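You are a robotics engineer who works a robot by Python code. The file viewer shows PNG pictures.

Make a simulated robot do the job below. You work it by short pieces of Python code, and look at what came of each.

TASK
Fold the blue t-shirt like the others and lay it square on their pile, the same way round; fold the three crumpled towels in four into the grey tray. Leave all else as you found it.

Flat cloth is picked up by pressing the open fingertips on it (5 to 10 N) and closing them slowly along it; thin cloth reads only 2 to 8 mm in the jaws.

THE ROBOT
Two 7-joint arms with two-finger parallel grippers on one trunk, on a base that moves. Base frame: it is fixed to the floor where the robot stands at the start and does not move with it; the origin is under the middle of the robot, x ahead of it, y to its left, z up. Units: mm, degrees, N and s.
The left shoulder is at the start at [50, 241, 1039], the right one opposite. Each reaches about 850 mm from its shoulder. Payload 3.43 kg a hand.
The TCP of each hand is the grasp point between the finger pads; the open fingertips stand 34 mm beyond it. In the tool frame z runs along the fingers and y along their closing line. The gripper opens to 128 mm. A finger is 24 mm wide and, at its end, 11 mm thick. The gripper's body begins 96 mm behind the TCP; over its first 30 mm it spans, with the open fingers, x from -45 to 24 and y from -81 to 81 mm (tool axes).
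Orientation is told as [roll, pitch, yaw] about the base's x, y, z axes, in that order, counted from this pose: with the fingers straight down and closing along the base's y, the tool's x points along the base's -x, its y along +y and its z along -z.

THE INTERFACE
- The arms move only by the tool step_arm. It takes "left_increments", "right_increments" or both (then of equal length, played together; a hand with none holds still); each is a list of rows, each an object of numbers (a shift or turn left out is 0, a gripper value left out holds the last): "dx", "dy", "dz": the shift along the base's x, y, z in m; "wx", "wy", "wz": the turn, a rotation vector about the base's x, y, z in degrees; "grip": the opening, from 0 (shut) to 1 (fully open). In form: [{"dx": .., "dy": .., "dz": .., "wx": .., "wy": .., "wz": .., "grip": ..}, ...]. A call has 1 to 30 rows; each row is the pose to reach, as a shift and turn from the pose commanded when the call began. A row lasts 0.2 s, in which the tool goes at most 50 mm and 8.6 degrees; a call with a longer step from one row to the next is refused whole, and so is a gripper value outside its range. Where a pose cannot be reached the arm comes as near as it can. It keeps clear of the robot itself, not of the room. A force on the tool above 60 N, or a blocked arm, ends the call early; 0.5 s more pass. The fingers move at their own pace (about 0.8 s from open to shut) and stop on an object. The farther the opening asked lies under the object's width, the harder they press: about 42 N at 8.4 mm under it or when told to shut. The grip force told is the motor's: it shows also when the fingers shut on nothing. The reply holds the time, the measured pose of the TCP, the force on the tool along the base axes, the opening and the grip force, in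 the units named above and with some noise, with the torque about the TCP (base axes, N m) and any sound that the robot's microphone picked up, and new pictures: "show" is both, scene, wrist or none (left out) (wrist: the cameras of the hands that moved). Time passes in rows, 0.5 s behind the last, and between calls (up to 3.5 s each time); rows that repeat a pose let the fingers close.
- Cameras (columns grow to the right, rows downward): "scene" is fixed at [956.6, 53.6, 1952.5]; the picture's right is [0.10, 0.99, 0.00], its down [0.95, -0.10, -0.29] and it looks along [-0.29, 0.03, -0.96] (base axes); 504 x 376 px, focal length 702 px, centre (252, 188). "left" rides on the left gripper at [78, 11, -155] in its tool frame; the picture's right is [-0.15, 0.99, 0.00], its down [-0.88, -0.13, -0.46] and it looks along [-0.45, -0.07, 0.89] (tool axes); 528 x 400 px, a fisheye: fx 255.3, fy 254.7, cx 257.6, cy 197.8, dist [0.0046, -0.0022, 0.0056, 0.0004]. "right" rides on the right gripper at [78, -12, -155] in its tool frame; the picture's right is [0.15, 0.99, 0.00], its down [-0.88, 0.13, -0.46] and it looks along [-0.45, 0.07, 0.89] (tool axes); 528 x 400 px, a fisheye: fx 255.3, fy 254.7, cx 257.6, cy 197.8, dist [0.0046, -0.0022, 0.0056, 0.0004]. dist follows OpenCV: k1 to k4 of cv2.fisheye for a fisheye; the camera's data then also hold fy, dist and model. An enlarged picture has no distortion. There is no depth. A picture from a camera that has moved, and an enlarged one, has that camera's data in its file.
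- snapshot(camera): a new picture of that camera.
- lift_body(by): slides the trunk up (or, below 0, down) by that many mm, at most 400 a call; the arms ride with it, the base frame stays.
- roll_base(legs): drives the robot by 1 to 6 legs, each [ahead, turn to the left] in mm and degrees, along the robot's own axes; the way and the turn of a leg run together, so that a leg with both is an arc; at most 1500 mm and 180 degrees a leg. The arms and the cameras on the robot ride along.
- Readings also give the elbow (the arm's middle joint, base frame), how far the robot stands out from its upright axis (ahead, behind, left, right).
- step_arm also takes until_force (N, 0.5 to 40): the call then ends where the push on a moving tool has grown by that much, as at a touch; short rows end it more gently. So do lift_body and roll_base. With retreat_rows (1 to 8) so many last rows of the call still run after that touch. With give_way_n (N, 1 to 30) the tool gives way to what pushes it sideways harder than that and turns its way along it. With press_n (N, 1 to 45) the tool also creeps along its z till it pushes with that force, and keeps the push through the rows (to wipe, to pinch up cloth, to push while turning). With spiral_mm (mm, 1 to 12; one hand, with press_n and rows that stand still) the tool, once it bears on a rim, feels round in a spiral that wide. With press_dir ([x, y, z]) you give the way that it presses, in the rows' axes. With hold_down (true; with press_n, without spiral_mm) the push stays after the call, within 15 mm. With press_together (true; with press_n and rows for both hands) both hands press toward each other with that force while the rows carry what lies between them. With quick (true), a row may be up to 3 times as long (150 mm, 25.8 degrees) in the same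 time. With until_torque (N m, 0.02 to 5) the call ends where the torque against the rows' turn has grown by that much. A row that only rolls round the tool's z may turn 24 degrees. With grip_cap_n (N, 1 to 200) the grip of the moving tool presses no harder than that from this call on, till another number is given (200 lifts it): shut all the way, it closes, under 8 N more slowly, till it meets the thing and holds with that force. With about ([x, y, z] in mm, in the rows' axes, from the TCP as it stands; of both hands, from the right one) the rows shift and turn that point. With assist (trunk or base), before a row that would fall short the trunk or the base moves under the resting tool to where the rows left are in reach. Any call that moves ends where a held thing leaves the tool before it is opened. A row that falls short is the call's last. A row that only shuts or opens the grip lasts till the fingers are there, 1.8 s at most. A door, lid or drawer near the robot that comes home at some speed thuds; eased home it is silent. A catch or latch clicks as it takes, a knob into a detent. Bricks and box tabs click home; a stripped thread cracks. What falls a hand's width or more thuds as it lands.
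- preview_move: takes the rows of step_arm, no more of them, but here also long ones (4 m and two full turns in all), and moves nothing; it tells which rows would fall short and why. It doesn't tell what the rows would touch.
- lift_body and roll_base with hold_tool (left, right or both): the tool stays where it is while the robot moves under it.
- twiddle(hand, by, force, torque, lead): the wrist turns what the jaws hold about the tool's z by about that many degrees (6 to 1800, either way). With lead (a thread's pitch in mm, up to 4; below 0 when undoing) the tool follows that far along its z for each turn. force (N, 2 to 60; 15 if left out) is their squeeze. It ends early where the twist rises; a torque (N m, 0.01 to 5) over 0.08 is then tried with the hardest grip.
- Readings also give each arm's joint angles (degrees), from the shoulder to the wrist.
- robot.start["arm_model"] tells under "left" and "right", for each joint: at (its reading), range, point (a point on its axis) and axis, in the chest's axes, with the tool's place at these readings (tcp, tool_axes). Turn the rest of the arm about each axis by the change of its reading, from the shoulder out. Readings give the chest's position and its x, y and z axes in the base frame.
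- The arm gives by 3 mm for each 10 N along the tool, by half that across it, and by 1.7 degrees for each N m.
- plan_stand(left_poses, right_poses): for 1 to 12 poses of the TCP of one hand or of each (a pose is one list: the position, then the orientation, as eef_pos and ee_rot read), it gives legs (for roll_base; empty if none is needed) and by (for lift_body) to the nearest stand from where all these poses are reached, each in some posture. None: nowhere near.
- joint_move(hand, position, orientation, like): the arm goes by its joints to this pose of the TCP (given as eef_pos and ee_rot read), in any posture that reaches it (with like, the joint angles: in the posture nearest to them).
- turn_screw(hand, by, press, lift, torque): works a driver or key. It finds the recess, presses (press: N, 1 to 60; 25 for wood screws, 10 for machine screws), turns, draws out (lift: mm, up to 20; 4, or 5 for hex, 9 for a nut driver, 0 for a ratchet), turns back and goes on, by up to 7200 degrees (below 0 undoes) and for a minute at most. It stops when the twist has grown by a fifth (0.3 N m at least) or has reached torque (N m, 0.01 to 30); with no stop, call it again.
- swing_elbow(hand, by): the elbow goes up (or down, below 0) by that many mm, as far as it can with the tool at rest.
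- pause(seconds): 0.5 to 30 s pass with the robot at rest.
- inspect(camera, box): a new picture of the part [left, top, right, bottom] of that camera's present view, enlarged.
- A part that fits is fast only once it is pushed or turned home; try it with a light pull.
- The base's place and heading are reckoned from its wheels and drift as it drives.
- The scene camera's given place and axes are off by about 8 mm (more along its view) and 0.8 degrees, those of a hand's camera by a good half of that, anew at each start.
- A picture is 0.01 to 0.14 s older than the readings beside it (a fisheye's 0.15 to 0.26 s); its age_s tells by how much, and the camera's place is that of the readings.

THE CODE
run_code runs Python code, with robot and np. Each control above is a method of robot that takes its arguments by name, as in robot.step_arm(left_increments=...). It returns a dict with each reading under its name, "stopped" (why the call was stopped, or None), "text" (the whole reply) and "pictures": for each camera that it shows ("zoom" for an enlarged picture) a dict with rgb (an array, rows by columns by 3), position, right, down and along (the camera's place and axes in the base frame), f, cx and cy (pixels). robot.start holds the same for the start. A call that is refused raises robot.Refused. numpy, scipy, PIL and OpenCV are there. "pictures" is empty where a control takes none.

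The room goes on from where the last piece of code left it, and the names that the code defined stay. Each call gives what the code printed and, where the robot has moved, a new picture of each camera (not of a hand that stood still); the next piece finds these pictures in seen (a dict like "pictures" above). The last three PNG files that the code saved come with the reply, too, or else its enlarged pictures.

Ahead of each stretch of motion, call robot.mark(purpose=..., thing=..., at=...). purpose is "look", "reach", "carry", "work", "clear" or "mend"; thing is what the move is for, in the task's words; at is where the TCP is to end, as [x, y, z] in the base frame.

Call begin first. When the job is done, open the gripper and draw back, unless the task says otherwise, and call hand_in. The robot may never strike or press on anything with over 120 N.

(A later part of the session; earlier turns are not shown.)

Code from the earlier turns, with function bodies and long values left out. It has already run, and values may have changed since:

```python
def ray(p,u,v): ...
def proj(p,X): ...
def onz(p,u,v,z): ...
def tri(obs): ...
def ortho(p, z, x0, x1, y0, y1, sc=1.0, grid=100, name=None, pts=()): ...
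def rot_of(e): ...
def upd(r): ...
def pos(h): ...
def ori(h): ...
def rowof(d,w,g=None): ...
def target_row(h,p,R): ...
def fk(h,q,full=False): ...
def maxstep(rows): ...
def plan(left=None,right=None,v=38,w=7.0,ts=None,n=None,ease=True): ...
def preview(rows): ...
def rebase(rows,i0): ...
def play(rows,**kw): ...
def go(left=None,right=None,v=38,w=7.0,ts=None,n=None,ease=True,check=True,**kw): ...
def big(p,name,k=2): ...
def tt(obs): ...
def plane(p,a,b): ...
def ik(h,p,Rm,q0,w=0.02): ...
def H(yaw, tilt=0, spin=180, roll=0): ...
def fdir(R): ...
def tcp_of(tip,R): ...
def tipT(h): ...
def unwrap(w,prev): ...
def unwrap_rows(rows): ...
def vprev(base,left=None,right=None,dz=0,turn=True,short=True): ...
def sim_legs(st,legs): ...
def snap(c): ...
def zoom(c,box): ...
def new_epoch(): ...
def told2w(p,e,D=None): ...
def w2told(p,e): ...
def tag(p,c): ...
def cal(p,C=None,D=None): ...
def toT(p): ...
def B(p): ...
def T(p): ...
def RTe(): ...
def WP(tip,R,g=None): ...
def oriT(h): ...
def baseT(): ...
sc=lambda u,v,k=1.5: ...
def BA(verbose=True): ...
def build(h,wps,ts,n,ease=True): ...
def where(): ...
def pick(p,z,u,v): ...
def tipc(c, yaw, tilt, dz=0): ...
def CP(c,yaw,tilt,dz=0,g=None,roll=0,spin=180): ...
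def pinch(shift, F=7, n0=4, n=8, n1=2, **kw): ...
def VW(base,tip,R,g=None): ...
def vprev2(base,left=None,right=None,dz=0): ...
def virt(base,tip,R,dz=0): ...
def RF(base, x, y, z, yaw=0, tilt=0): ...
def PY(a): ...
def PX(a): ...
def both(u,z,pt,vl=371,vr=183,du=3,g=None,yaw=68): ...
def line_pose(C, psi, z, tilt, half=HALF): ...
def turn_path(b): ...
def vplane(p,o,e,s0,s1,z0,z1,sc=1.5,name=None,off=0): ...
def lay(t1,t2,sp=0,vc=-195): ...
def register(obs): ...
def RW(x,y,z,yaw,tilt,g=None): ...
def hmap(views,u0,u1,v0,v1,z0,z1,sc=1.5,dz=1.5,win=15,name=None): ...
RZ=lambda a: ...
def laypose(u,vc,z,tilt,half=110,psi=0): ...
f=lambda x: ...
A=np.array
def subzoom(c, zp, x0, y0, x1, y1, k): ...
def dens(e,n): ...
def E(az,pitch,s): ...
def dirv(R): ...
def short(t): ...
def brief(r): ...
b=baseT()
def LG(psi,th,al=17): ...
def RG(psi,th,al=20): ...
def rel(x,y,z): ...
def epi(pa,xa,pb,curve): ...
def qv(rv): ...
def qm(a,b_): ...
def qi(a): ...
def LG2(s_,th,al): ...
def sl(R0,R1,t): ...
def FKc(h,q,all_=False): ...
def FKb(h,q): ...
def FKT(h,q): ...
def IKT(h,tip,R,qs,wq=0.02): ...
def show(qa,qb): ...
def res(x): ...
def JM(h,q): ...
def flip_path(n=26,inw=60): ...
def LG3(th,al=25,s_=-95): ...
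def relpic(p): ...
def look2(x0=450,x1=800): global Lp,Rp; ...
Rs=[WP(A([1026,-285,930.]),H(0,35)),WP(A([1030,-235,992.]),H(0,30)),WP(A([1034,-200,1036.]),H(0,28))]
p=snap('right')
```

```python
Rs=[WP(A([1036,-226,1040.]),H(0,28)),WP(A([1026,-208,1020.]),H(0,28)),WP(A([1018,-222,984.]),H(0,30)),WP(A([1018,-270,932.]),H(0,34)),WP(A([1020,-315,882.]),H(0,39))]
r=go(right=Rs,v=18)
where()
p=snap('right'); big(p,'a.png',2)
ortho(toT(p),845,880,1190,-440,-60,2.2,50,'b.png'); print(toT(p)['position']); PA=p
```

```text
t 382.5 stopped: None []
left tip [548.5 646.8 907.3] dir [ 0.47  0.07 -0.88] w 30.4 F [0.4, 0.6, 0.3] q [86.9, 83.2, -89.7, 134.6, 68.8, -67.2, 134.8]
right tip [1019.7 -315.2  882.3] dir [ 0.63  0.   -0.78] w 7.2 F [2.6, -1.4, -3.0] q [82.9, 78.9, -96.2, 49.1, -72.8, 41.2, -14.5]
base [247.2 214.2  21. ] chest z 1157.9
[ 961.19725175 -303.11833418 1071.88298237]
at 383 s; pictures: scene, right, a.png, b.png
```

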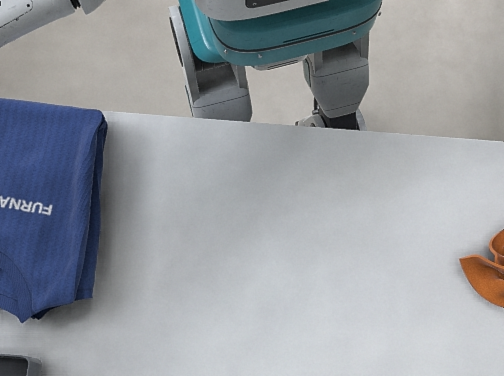

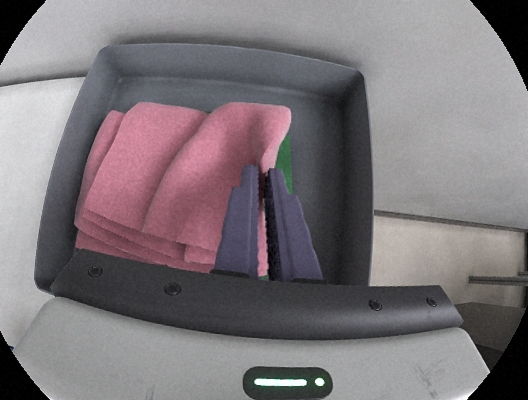

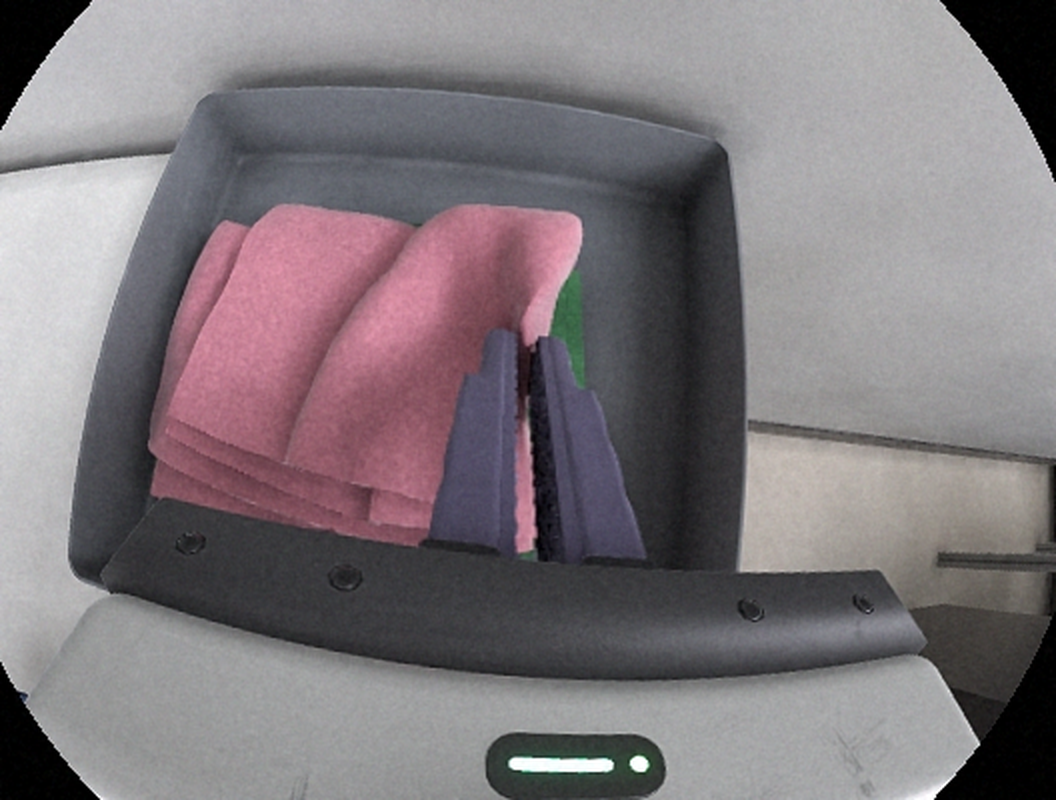

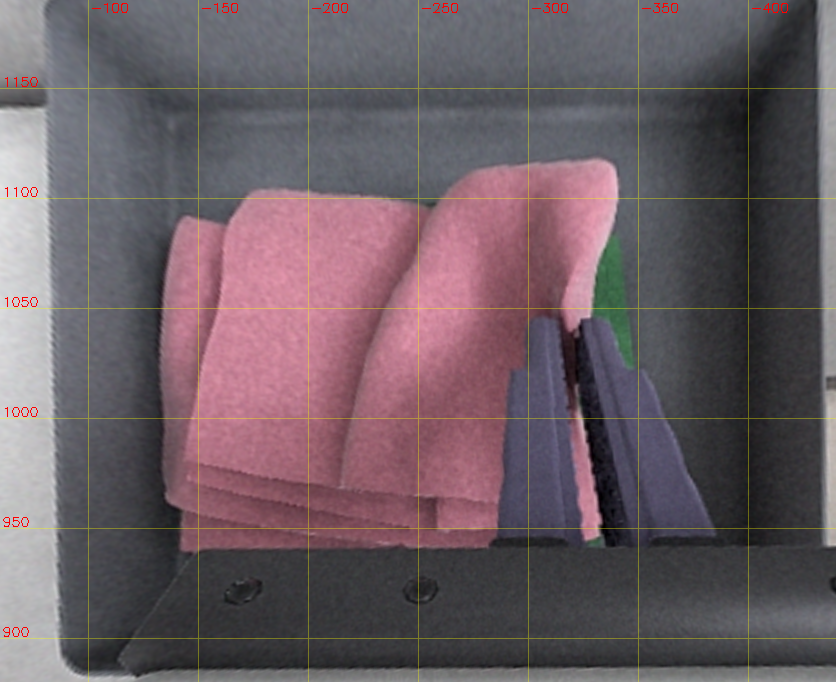

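```python
Rs=[WP(A([1020,-334,874.]),H(0,41)),WP(A([1020,-343,856.]),H(0,43))]
r=go(right=Rs,v=12)
where()
p=snap('right'); big(p,'a.png',2)
ortho(toT(p),845,880,1190,-440,-60,2.2,50,'b.png'); print(toT(p)['position']); PB=p
z=zoom('right',[30,90,190,270]); big(z,'c.png',1.5)
```

```text
t 383.8 stopped: None []
left tip [548.6 646.7 907.3] dir [ 0.47  0.07 -0.88] w 30.4 F [0.4, 0.5, 0.2] q [86.9, 83.2, -89.7, 134.6, 68.8, -67.2, 134.8]
right tip [1020.6 -343.4  855.6] dir [ 0.69 -0.   -0.73] w 7.2 F [2.6, -1.8, -1.6] q [73.0, 78.4, -93.7, 43.7, -57.8, 32.9, -28.2]
base [247.2 214.2  21. ] chest z 1157.9
[ 947.57102153 -329.7168079  1039.9170817 ]
at 384 s; pictures: scene, right, a.png, b.png, c.png
```

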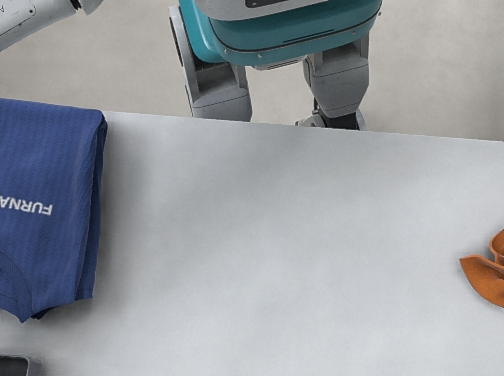

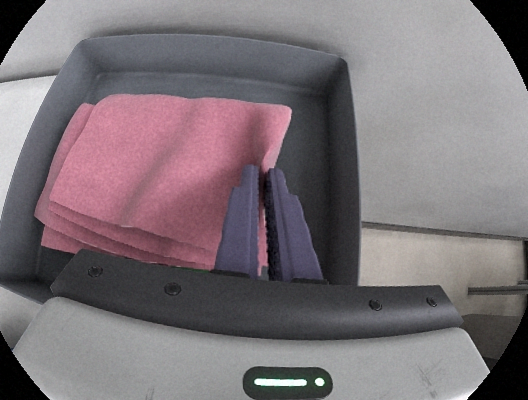

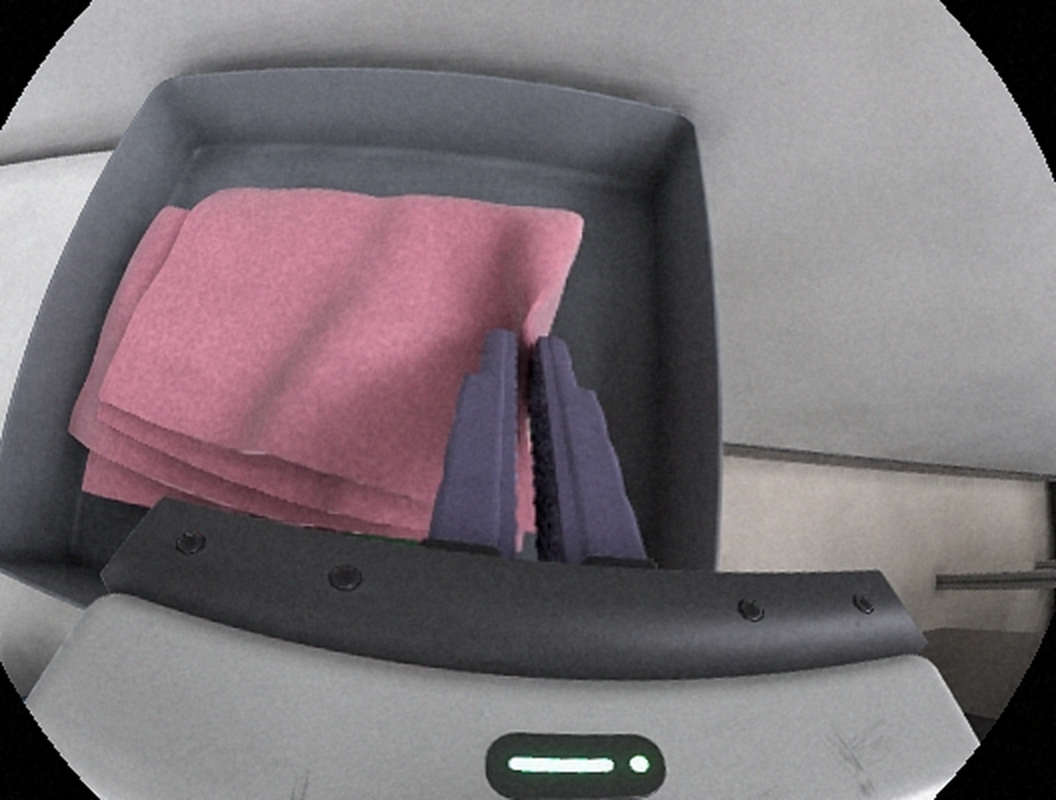

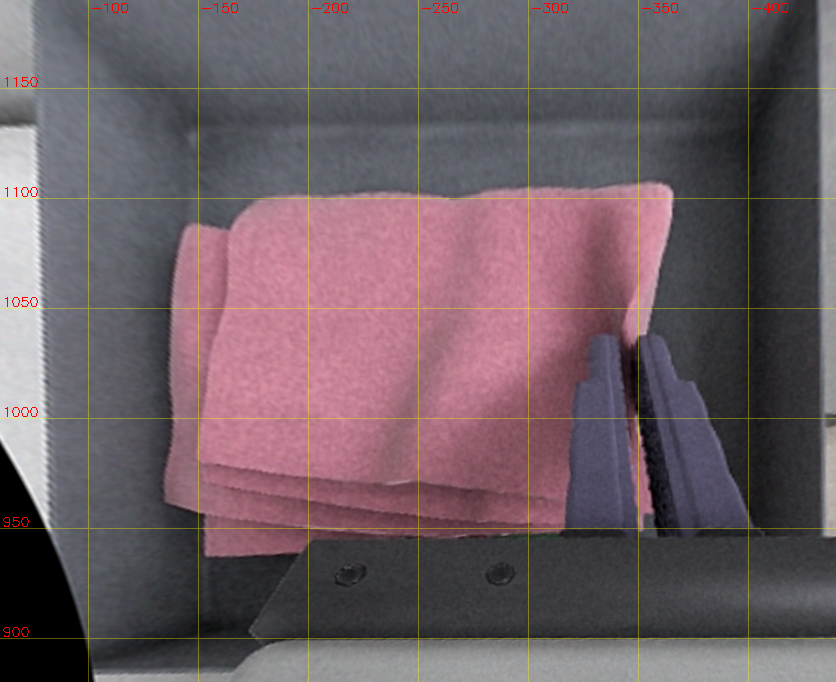

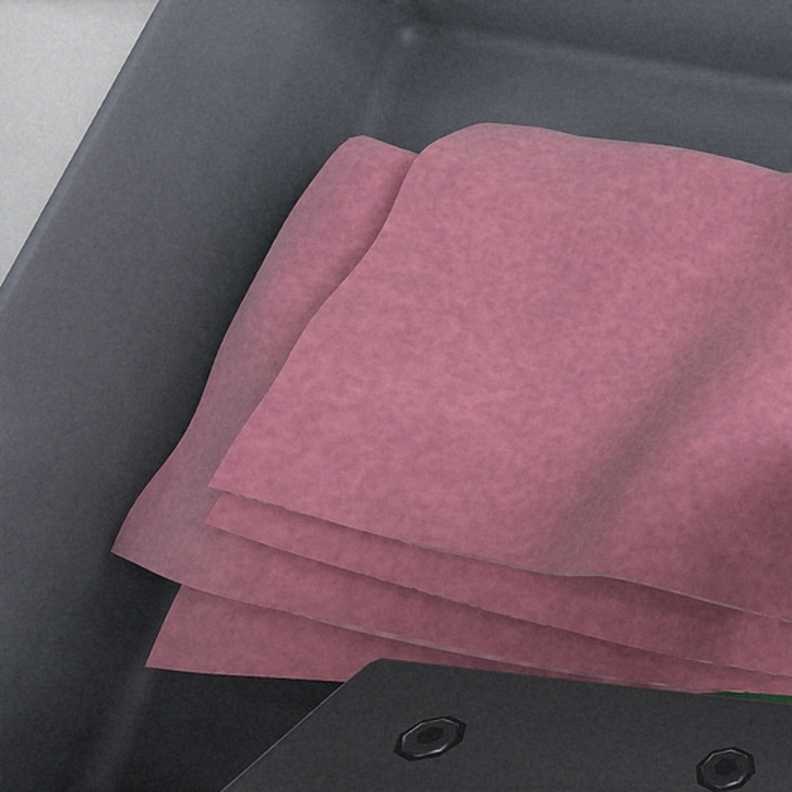

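```python
PBz=z
for nm,a_,b_ in [('top',(167,413),(209,486)),('2nd',(163,427),(205,523)),('3rd',(149,445),(111,551)),('4th',(150,498),(146,666)),('far low',(224,221),(360,136))]:
    print(nm,tt([(PA,a_[0]/2,a_[1]/2),(PBz,b_[0]/1.5,b_[1]/1.5)]),[onz(toT(PBz),b_[0]/1.5,b_[1]/1.5,zz).round() for zz in (830,845)])
```

```text
top (array([ 984., -127.,  820.]), [0.5, 0.5]) [array([ 983., -136.,  830.]), array([ 980., -150.,  845.])]
2nd (array([ 976., -111.,  799.]), [0.1, 0.1]) [array([ 973., -139.,  830.]), array([ 971., -153.,  845.])]
3rd (array([ 962., -138.,  847.]), [1.0, 1.0]) [array([ 963., -121.,  830.]), array([ 962., -136.,  845.])]
4th (array([ 933., -107.,  793.]), [1.1, 1.1]) [array([ 936., -141.,  830.]), array([ 937., -154.,  845.])]
far low (array([1099., -134.,  829.]), [0.4, 0.4]) [array([1098., -134.,  830.]), array([1088., -148.,  845.])]
at 384 s; pictures: none, as the robot has not moved
```

```python
robot.mark(purpose='mend',thing='pink towel: lay the top half square',at=[round(float(x)) for x in B(tcp_of(A([1018,-330,858.]),H(0,41)))])
Rs=[WP(A([1020,-305,905.]),H(0,37)),WP(A([1018,-250,975.]),H(0,30)),WP(A([1010,-205,1036.]),H(0,25)),WP(A([994,-196,1030.]),H(0,24))]
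r=go(right=Rs,v=26)
p=snap('right'); ortho(toT(p),845,880,1190,-440,-60,2.2,50,'c.png')
Rs=[WP(A([992,-200,1012.]),H(0,24)),WP(A([996,-225,982.]),H(0,26)),WP(A([1006,-273,932.]),H(0,31)),WP(A([1015,-316,884.]),H(0,38))]
r=go(right=Rs,v=20)
where()
p=snap('right'); big(p,'a.png',2)
ortho(toT(p),845,880,1190,-440,-60,2.2,50,'b.png'); print(toT(p)['position']); PA=p
```

```text
t 386.8 stopped: None []
t 390.2 stopped: None []
left tip [548.5 646.8 907.3] dir [ 0.47  0.07 -0.88] w 30.4 F [1.1, 0.7, -0.5] q [87.0, 83.2, -89.6, 134.6, 68.9, -67.2, 134.8]
right tip [1015.7 -315.4  884.2] dir [ 0.61 -0.   -0.79] w 7.2 F [-0.8, -2.9, -1.8] q [85.9, 79.3, -98.9, 49.7, -73.7, 42.5, -13.7]
base [247.2 214.2  21. ] chest z 1157.3
[ 960.41206945 -302.25946269 1074.89418732]
at 390 s; pictures: scene, right, c.png, a.png, b.png
```

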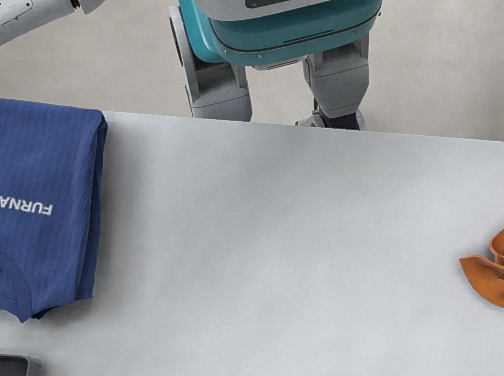

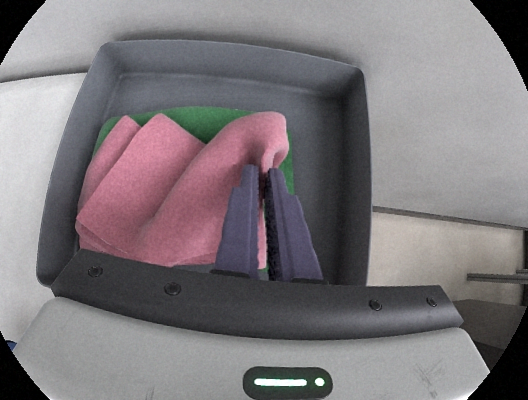

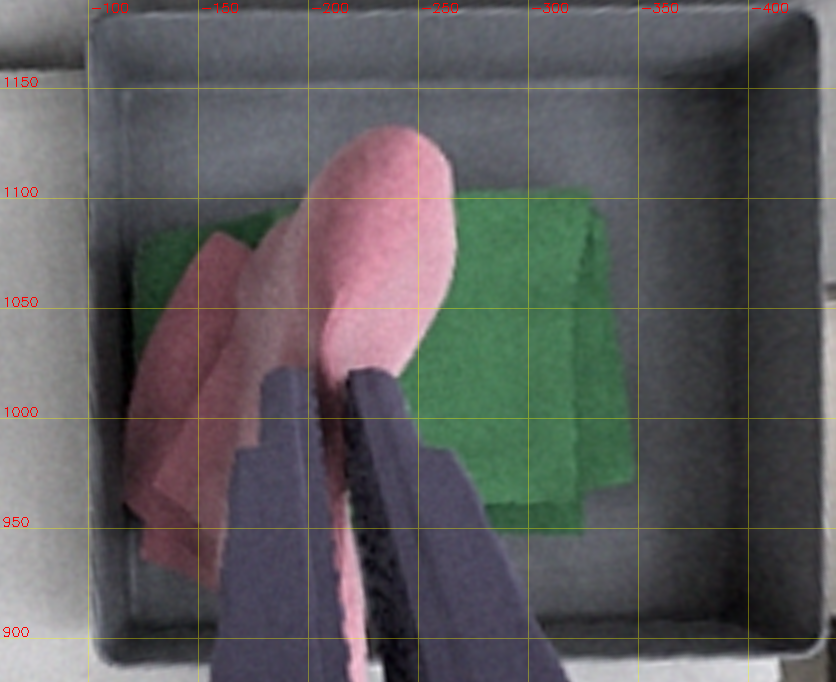

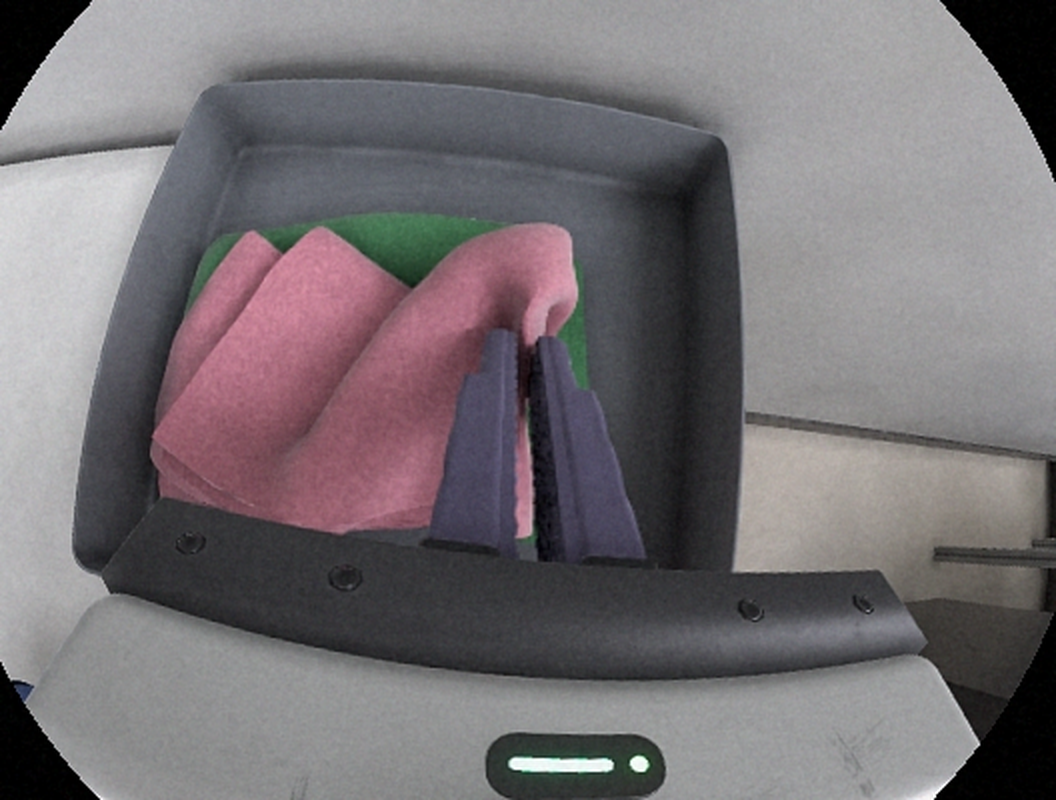

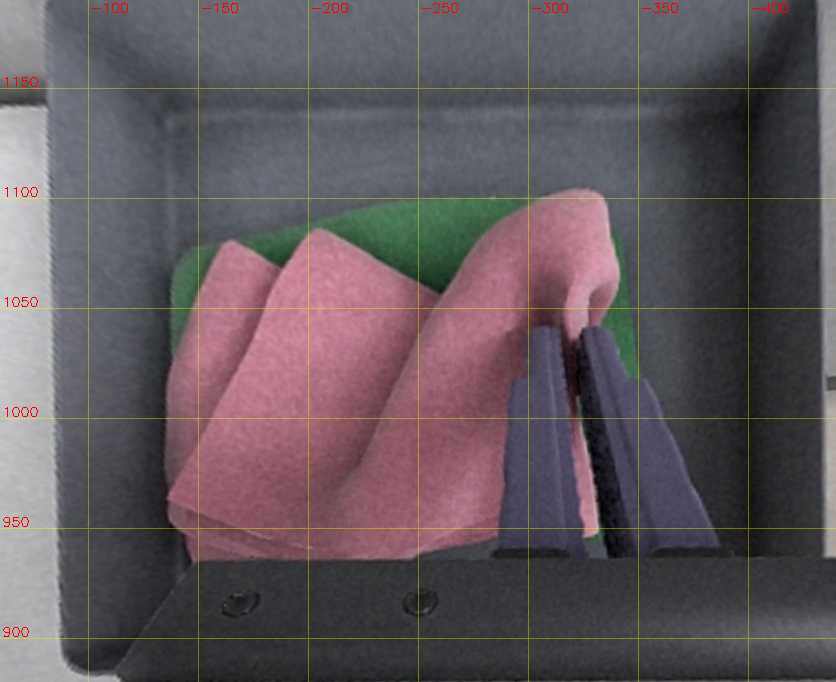

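```python
robot.mark(purpose='mend',thing='pink towel: lift clear and lay again',at=[round(float(x)) for x in B(tcp_of(A([1022,-325,858.]),H(0,41)))])
Rs=[WP(A([1018,-265,945.]),H(0,32)),WP(A([1022,-200,1025.]),H(2,28)),WP(A([1024,-160,1095.]),H(4,28)),WP(A([1024,-118,1100.]),H(5,28))]
r=go(right=Rs,v=26)
where()
p=snap('right'); big(p,'a.png',2)
ortho(toT(p),900,880,1190,-330,0,2.2,50,'b.png'); print(toT(p)['position'])
```

```text
t 393.6 stopped: None []
left tip [548.7 646.7 907.3] dir [ 0.47  0.07 -0.88] w 30.4 F [1.3, -0.1, 0.6] q [90.5, 83.2, -93.4, 134.6, 69.0, -66.8, 135.0]
right tip [1023.8 -118.3 1100.3] dir [ 0.47  0.05 -0.88] w 7.2 F [1.2, -0.6, -0.7] q [115.9, 59.8, -95.9, 53.5, -93.4, 83.3, 8.4]
base [247.2 214.2  21. ] chest z 1157.5
[1001.10434634 -108.11323904 1297.79348712]
at 394 s; pictures: scene, right, a.png, b.png
```

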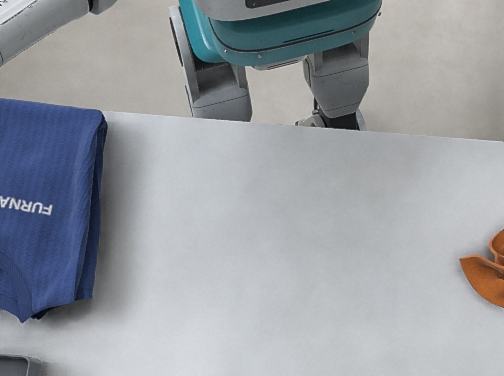

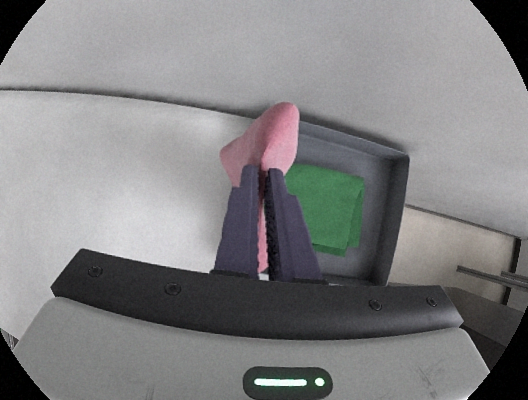

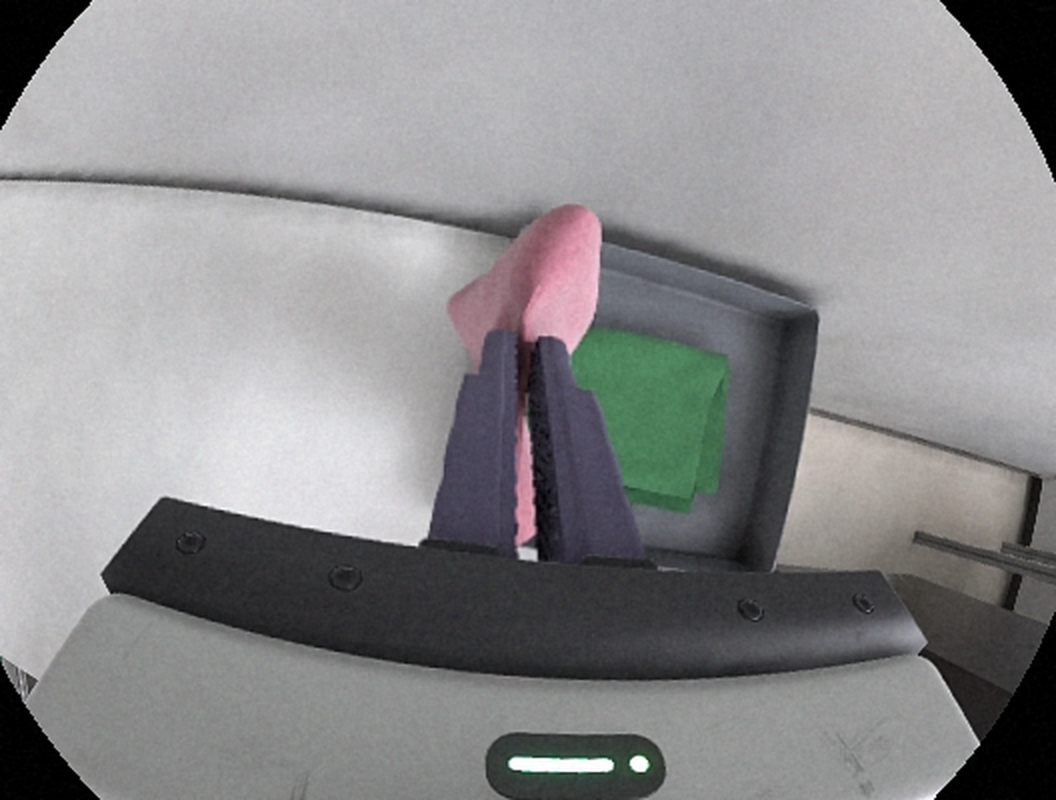

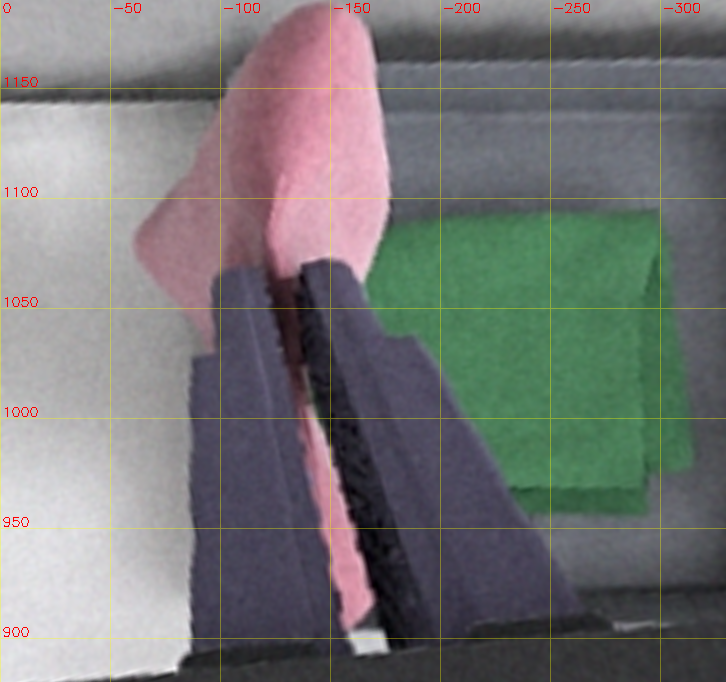

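```python
Rs=[WP(A([1024,-70,1098.]),H(3,28)),WP(A([1024,-50,1075.]),H(0,28)),WP(A([1024,-90,1062.]),H(0,28)),WP(A([1024,-150,1058.]),H(0,28)),WP(A([1024,-203,1055.]),H(0,28))]
r=go(right=Rs,v=16)
where()
p=snap('right'); big(p,'a.png',2)
ortho(toT(p),845,880,1190,-380,-40,2.4,50,'b.png'); print(toT(p)['position'])
z=zoom('right',[170,110,300,260]); big(z,'c.png',1.5)
```

```text
t 400.6 stopped: None []
left tip [548.7 646.7 907.3] dir [ 0.47  0.07 -0.88] w 30.4 F [1.3, -0.1, 0.5] q [90.5, 83.2, -93.4, 134.6, 68.9, -66.8, 135.0]
right tip [1023.9 -202.7 1054.3] dir [ 0.47 -0.   -0.88] w 7.2 F [-0.3, 0.1, -1.6] q [112.4, 65.5, -97.3, 49.3, -93.7, 78.1, 3.8]
base [247.2 214.2  21. ] chest z 1157.8
[1002.20328214 -188.81895946 1251.78577817]
at 401 s; pictures: scene, right, a.png, b.png, c.png
```

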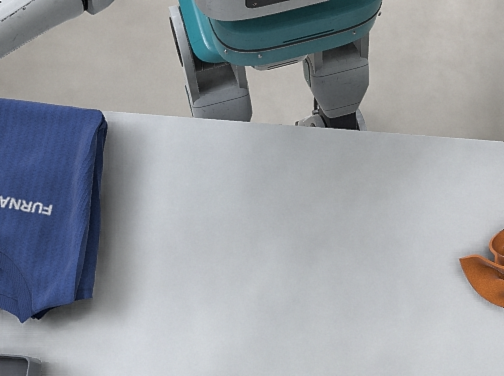

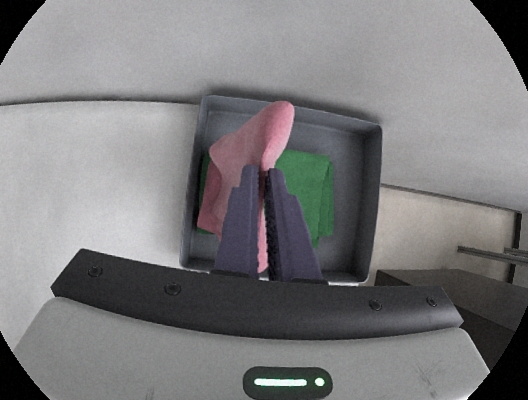

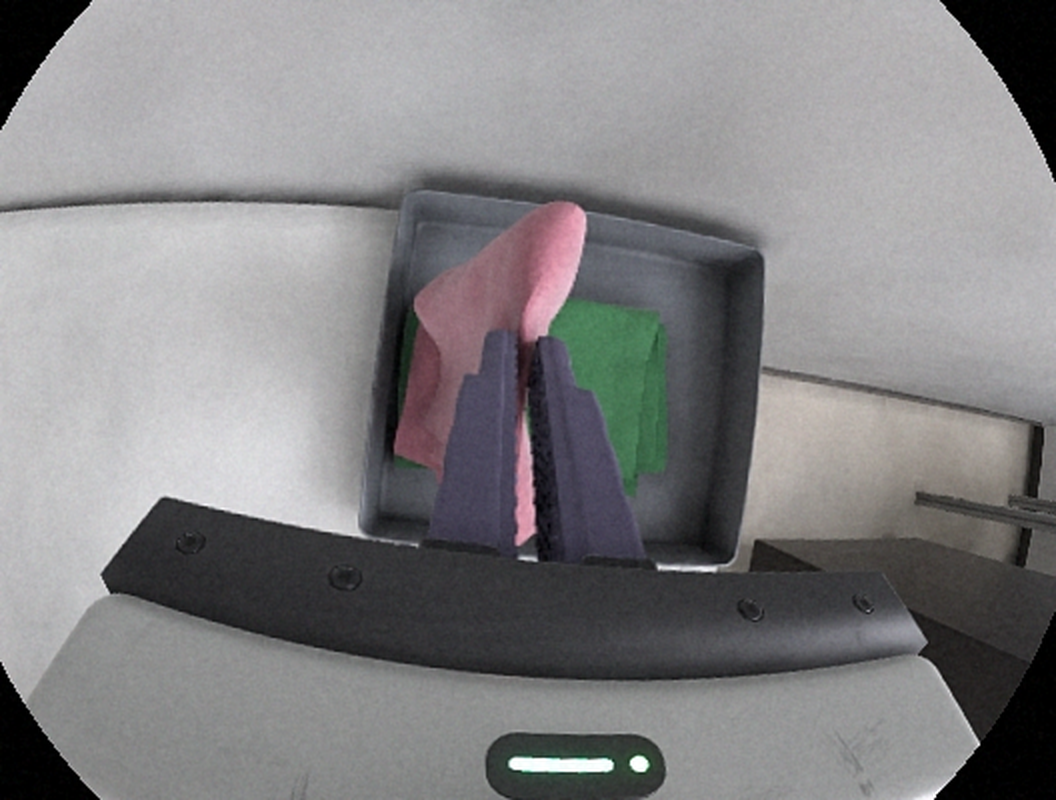

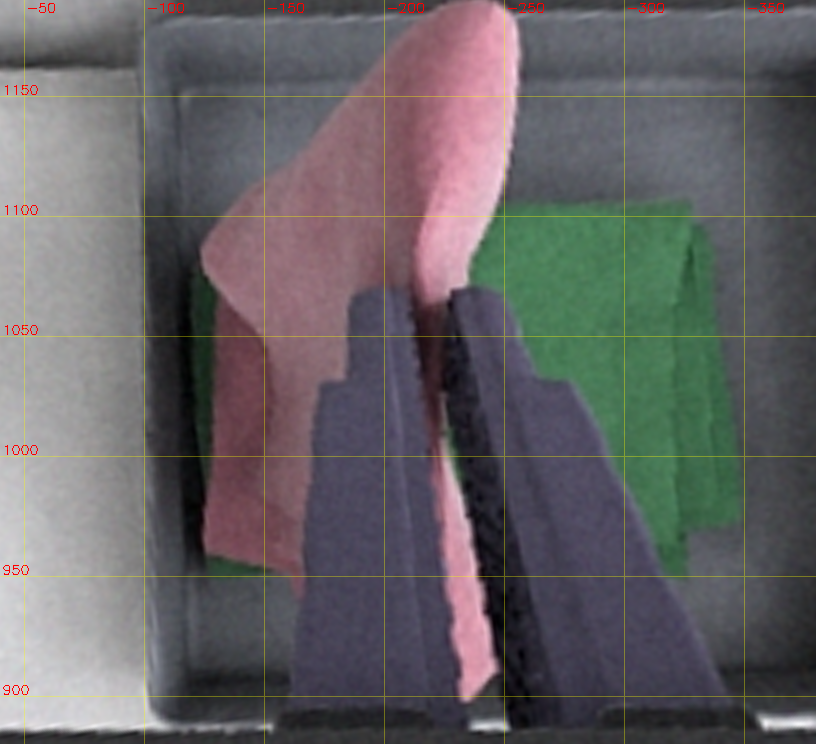

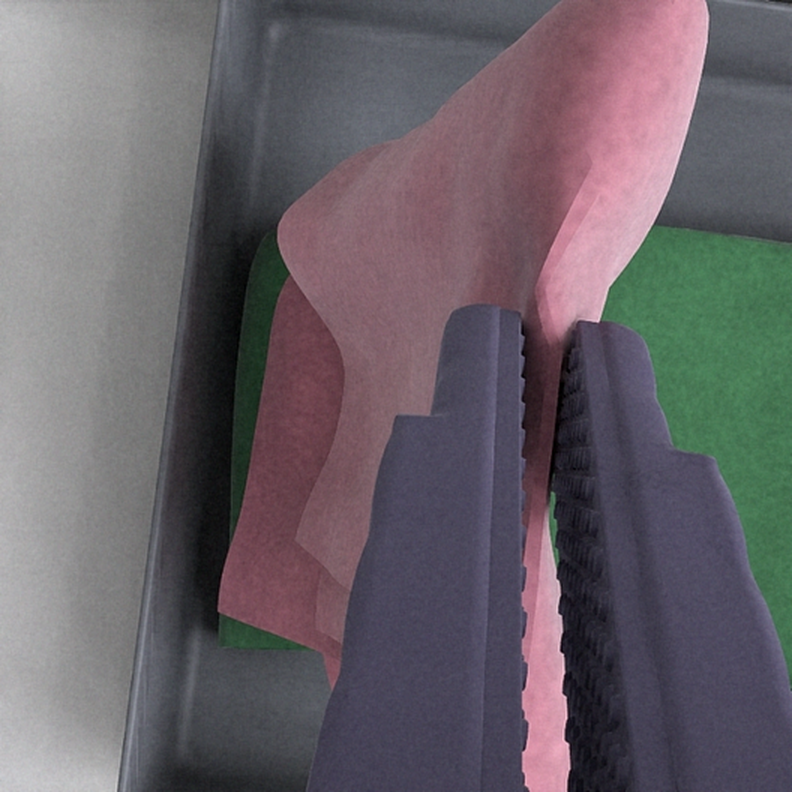

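```python
Rs=[WP(A([1023,-210,1032.]),H(0,28)),WP(A([1022,-242,992.]),H(0,29)),WP(A([1021,-285,937.]),H(0,33)),WP(A([1020,-322,888.]),H(0,38)),WP(A([1020,-336,860.]),H(0,41))]
r=go(right=Rs,v=18)
where()
p=snap('right'); big(p,'a.png',2)
ortho(toT(p),845,880,1190,-440,-60,2.2,50,'b.png'); print(toT(p)['position']); PA=p
z=zoom('right',[30,90,190,270]); big(z,'c.png',1.5)
```

```text
t 405.5 stopped: None []
left tip [548.6 646.7 907.3] dir [ 0.47  0.07 -0.88] w 30.4 F [1.2, 0.1, 0.3] q [90.5, 83.2, -93.4, 134.6, 68.9, -66.8, 135.0]
right tip [1019.5 -335.9  859.7] dir [ 0.65  0.01 -0.76] w 7.2 F [0.2, -1.7, -1.7] q [76.0, 77.6, -94.5, 43.2, -61.8, 36.9, -24.8]
base [247.2 214.2  21. ] chest z 1157.8
[ 954.44919596 -324.17654229 1047.35409438]
at 405 s; pictures: scene, right, a.png, b.png, c.png
```

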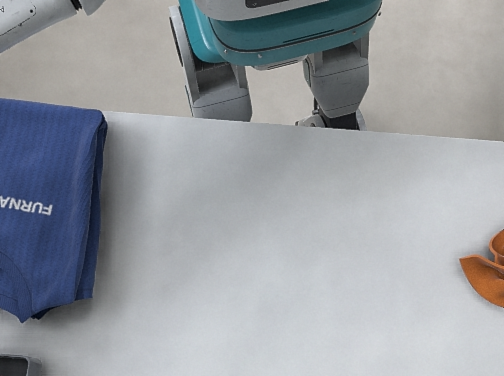

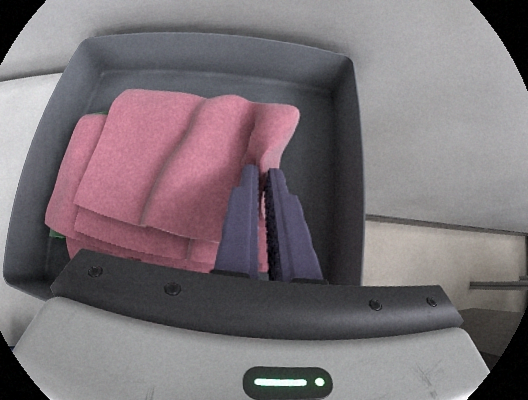

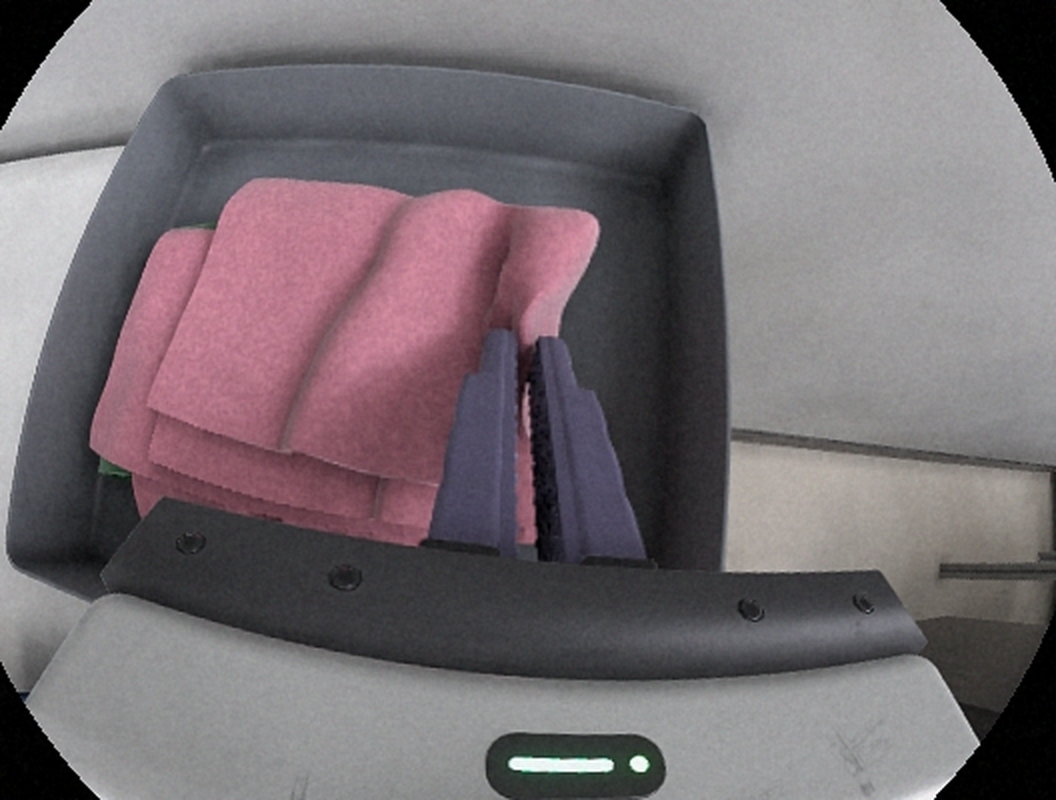

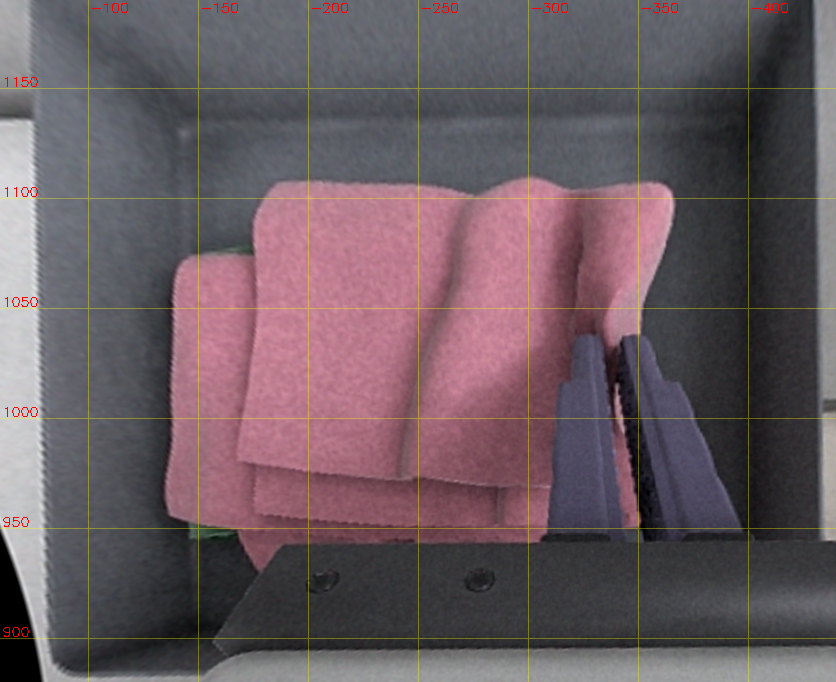

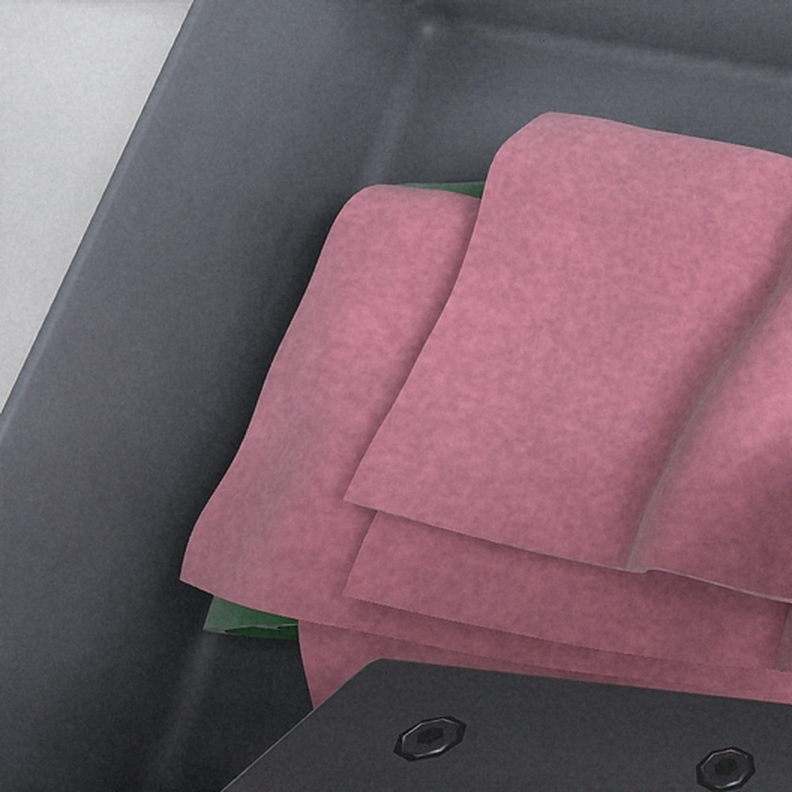

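```python
import time; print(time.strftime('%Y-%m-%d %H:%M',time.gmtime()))
robot.mark(purpose='mend',thing='pink towel: square the fold on the table',at=[round(float(x)) for x in B(tcp_of(A([930,90,836.]),H(0,28)))])
Rs=[WP(A([1020,-285,935.]),H(0,33)),WP(A([1018,-205,1040.]),H(0,29)),WP(A([1005,-100,1115.]),H(0,28)),WP(A([960,150,1110.]),H(0,28)),WP(A([932,400,1085.]),H(0,28)),WP(A([930,455,1062.]),H(0,28))]
r=go(right=Rs,v=36)
Rs=[WP(A([930,425,1034.]),H(0,28)),WP(A([930,360,1020.]),H(0,28)),WP(A([930,300,1005.]),H(0,28)),WP(A([930,235,975.]),H(0,28)),WP(A([930,170,920.]),H(0,28)),WP(A([930,120,865.]),H(0,28)),WP(A([930,90,838.]),H(0,28))]
r=go(right=Rs,v=22)
where()
p=snap('right'); big(p,'a.png',2)
ortho(toT(p),815,790,1080,20,400,2.2,50,'b.png'); print(toT(p)['position']); PA=p
```

```text
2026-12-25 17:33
PREVIEW: right hand would fall short: row 25, 26, 27 (row 25: the arm is stretched; short by 10.0 mm and 0.0 degrees; no clear posture reaches the last pose from here; it does with the base 100.0 mm ahead and 0.0 to the left; it does with the tool turned by [26.0, -4.0, 14.0] degrees about the base axes; with assist the robot looks for a place from which the rows are in reach)
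Traceback (most recent call last):
  File "code173", line 4, in <module>
    r=go(right=Rs,v=36)
  File "code6", line 76, in go
    print('PREVIEW:',t); raise RuntimeError('not in reach')
                         ^^^^^^^^^^^^^^^^^^^^^^^^^^^^^^^^^^
RuntimeError: not in reach
at 405 s; pictures: scene
```

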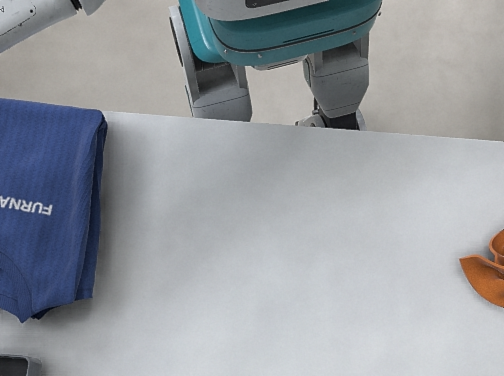

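```python
U=835
robot.mark(purpose='mend',thing='pink towel: square the fold on the table',at=[round(float(x)) for x in B(tcp_of(A([U,100,836.]),H(0,28)))])
Rs=[WP(A([1020,-285,935.]),H(0,33)),WP(A([1018,-205,1040.]),H(0,29)),WP(A([995,-100,1115.]),H(0,28)),WP(A([900,150,1110.]),H(0,28)),WP(A([U+5,385,1085.]),H(0,29)),WP(A([U,440,1062.]),H(0,30))]
R2s=[WP(A([U,415,1034.]),H(0,29)),WP(A([U,355,1020.]),H(0,28)),WP(A([U,300,1005.]),H(0,28)),WP(A([U,240,975.]),H(0,28)),WP(A([U,178,920.]),H(0,28)),WP(A([U,130,865.]),H(0,28)),WP(A([U,100,838.]),H(0,28))]
print(robot.preview_move(right_increments=unwrap_rows([target_row('right',w[0],w[1]) for w in Rs+R2s]))['text'])
r=go(right=Rs,v=36)
r=go(right=R2s,v=22)
where()
p=snap('right'); big(p,'a.png',2)
ortho(toT(p),815,700,990,20,400,2.2,50,'b.png'); print(toT(p)['position']); PA=p
```

```text
every row is in reach
t 411.5 stopped: None []
t 415.9 stopped: None []
left tip [548.6 646.4 907.1] dir [ 0.47  0.07 -0.88] w 30.4 F [1.7, 0.6, 0.4] q [92.3, 83.1, -94.8, 134.6, 69.3, -66.9, 135.0]
right tip [834.8  99.9 837.8] dir [ 0.47 -0.   -0.88] w 7.2 F [1.8, -2.2, -3.3] q [99.8, 59.4, -117.6, 118.3, -124.8, 68.3, 89.7]
base [247.2 214.2  21. ] chest z 1155.7
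[ 812.00894761  113.67110724 1035.07265706]
at 416 s; pictures: scene, right, a.png, b.png
```

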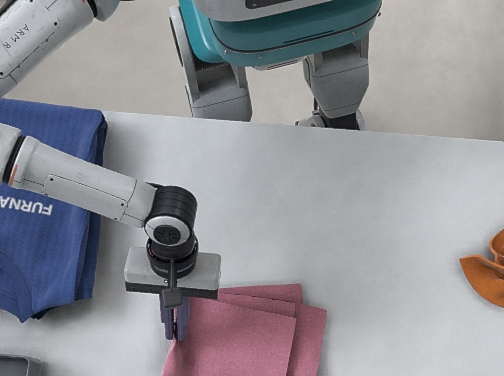

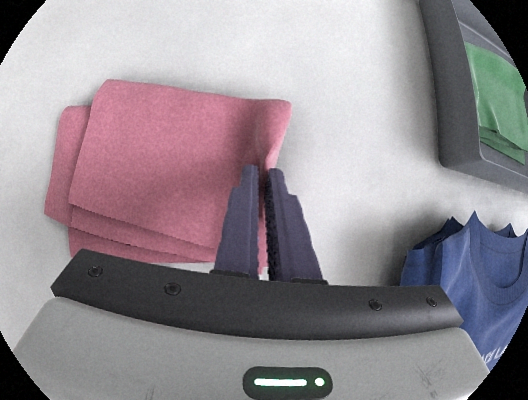

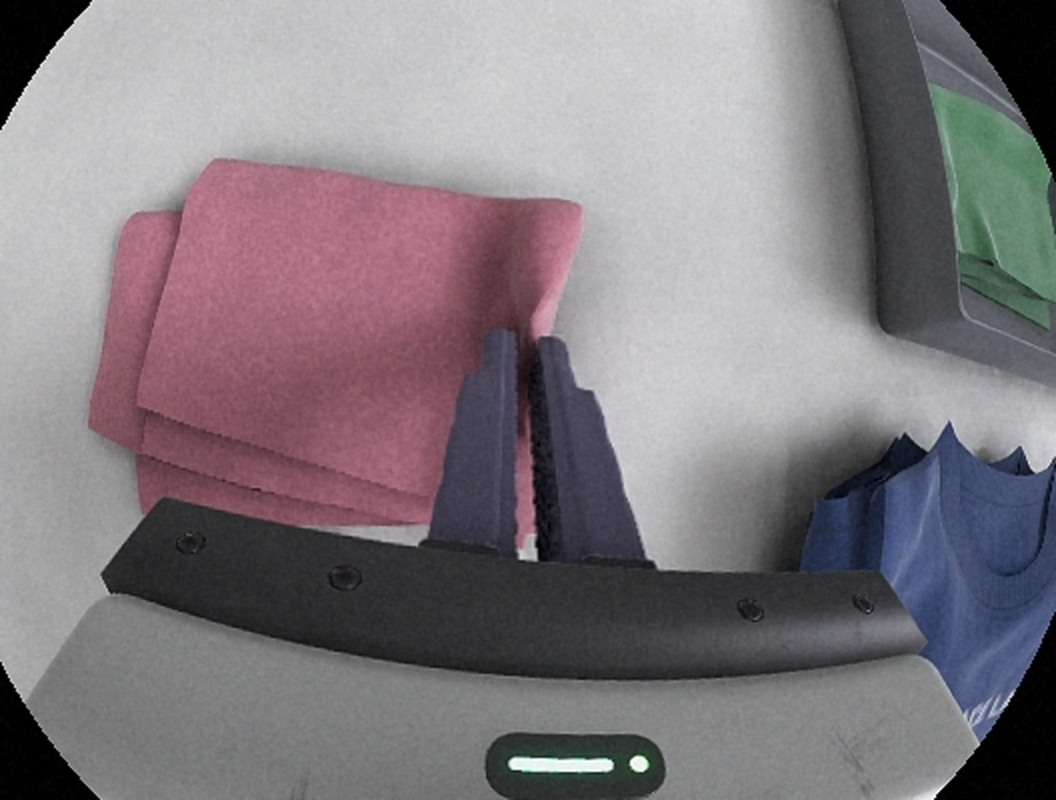

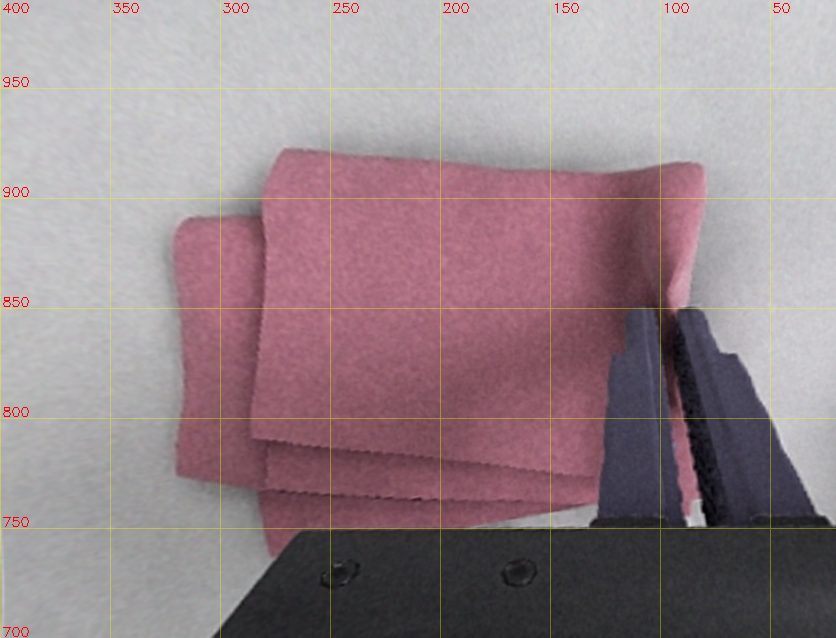

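```python
s=zoom('scene',[250,270,350,376]); big(s,'a.png',1.6)
RP=H(90,-15); c3=A([802,308.])
def spinpath(R0,R1,angles): return None
Ls=[(A([600,590,940.]),E(10,22,-150)),(A([690,470,950.]),E(5,10,-210)),(A([790,335,880.]),H(90,-15)),(tipc(c3,90,-15),RP),(A([800,330,1050.]),H(90,-15)),(A([815,400,1200.]),RZ(30)*PY(35)*H(90,-15)),(A([815,460,1312.]),RZ(45)*PY(60)*H(90,-10))]
Rs=[(A([835,100,900.]),H(10,30)),(A([770,100,980.]),H(45,52)),(A([700,130,990.]),H(78,72))]+[(A([700,130,990.]),H(78,72))]*4
print(short(vprev2(b,left=Ls,right=Rs)))
```

```text
left hand would fall short: row 5 (row 5: the arm would meet the robot's body; short by 8.0 mm and 0.0 degrees; another posture of the arm reaches the last pose)
at 416 s; pictures: scene, a.png
```

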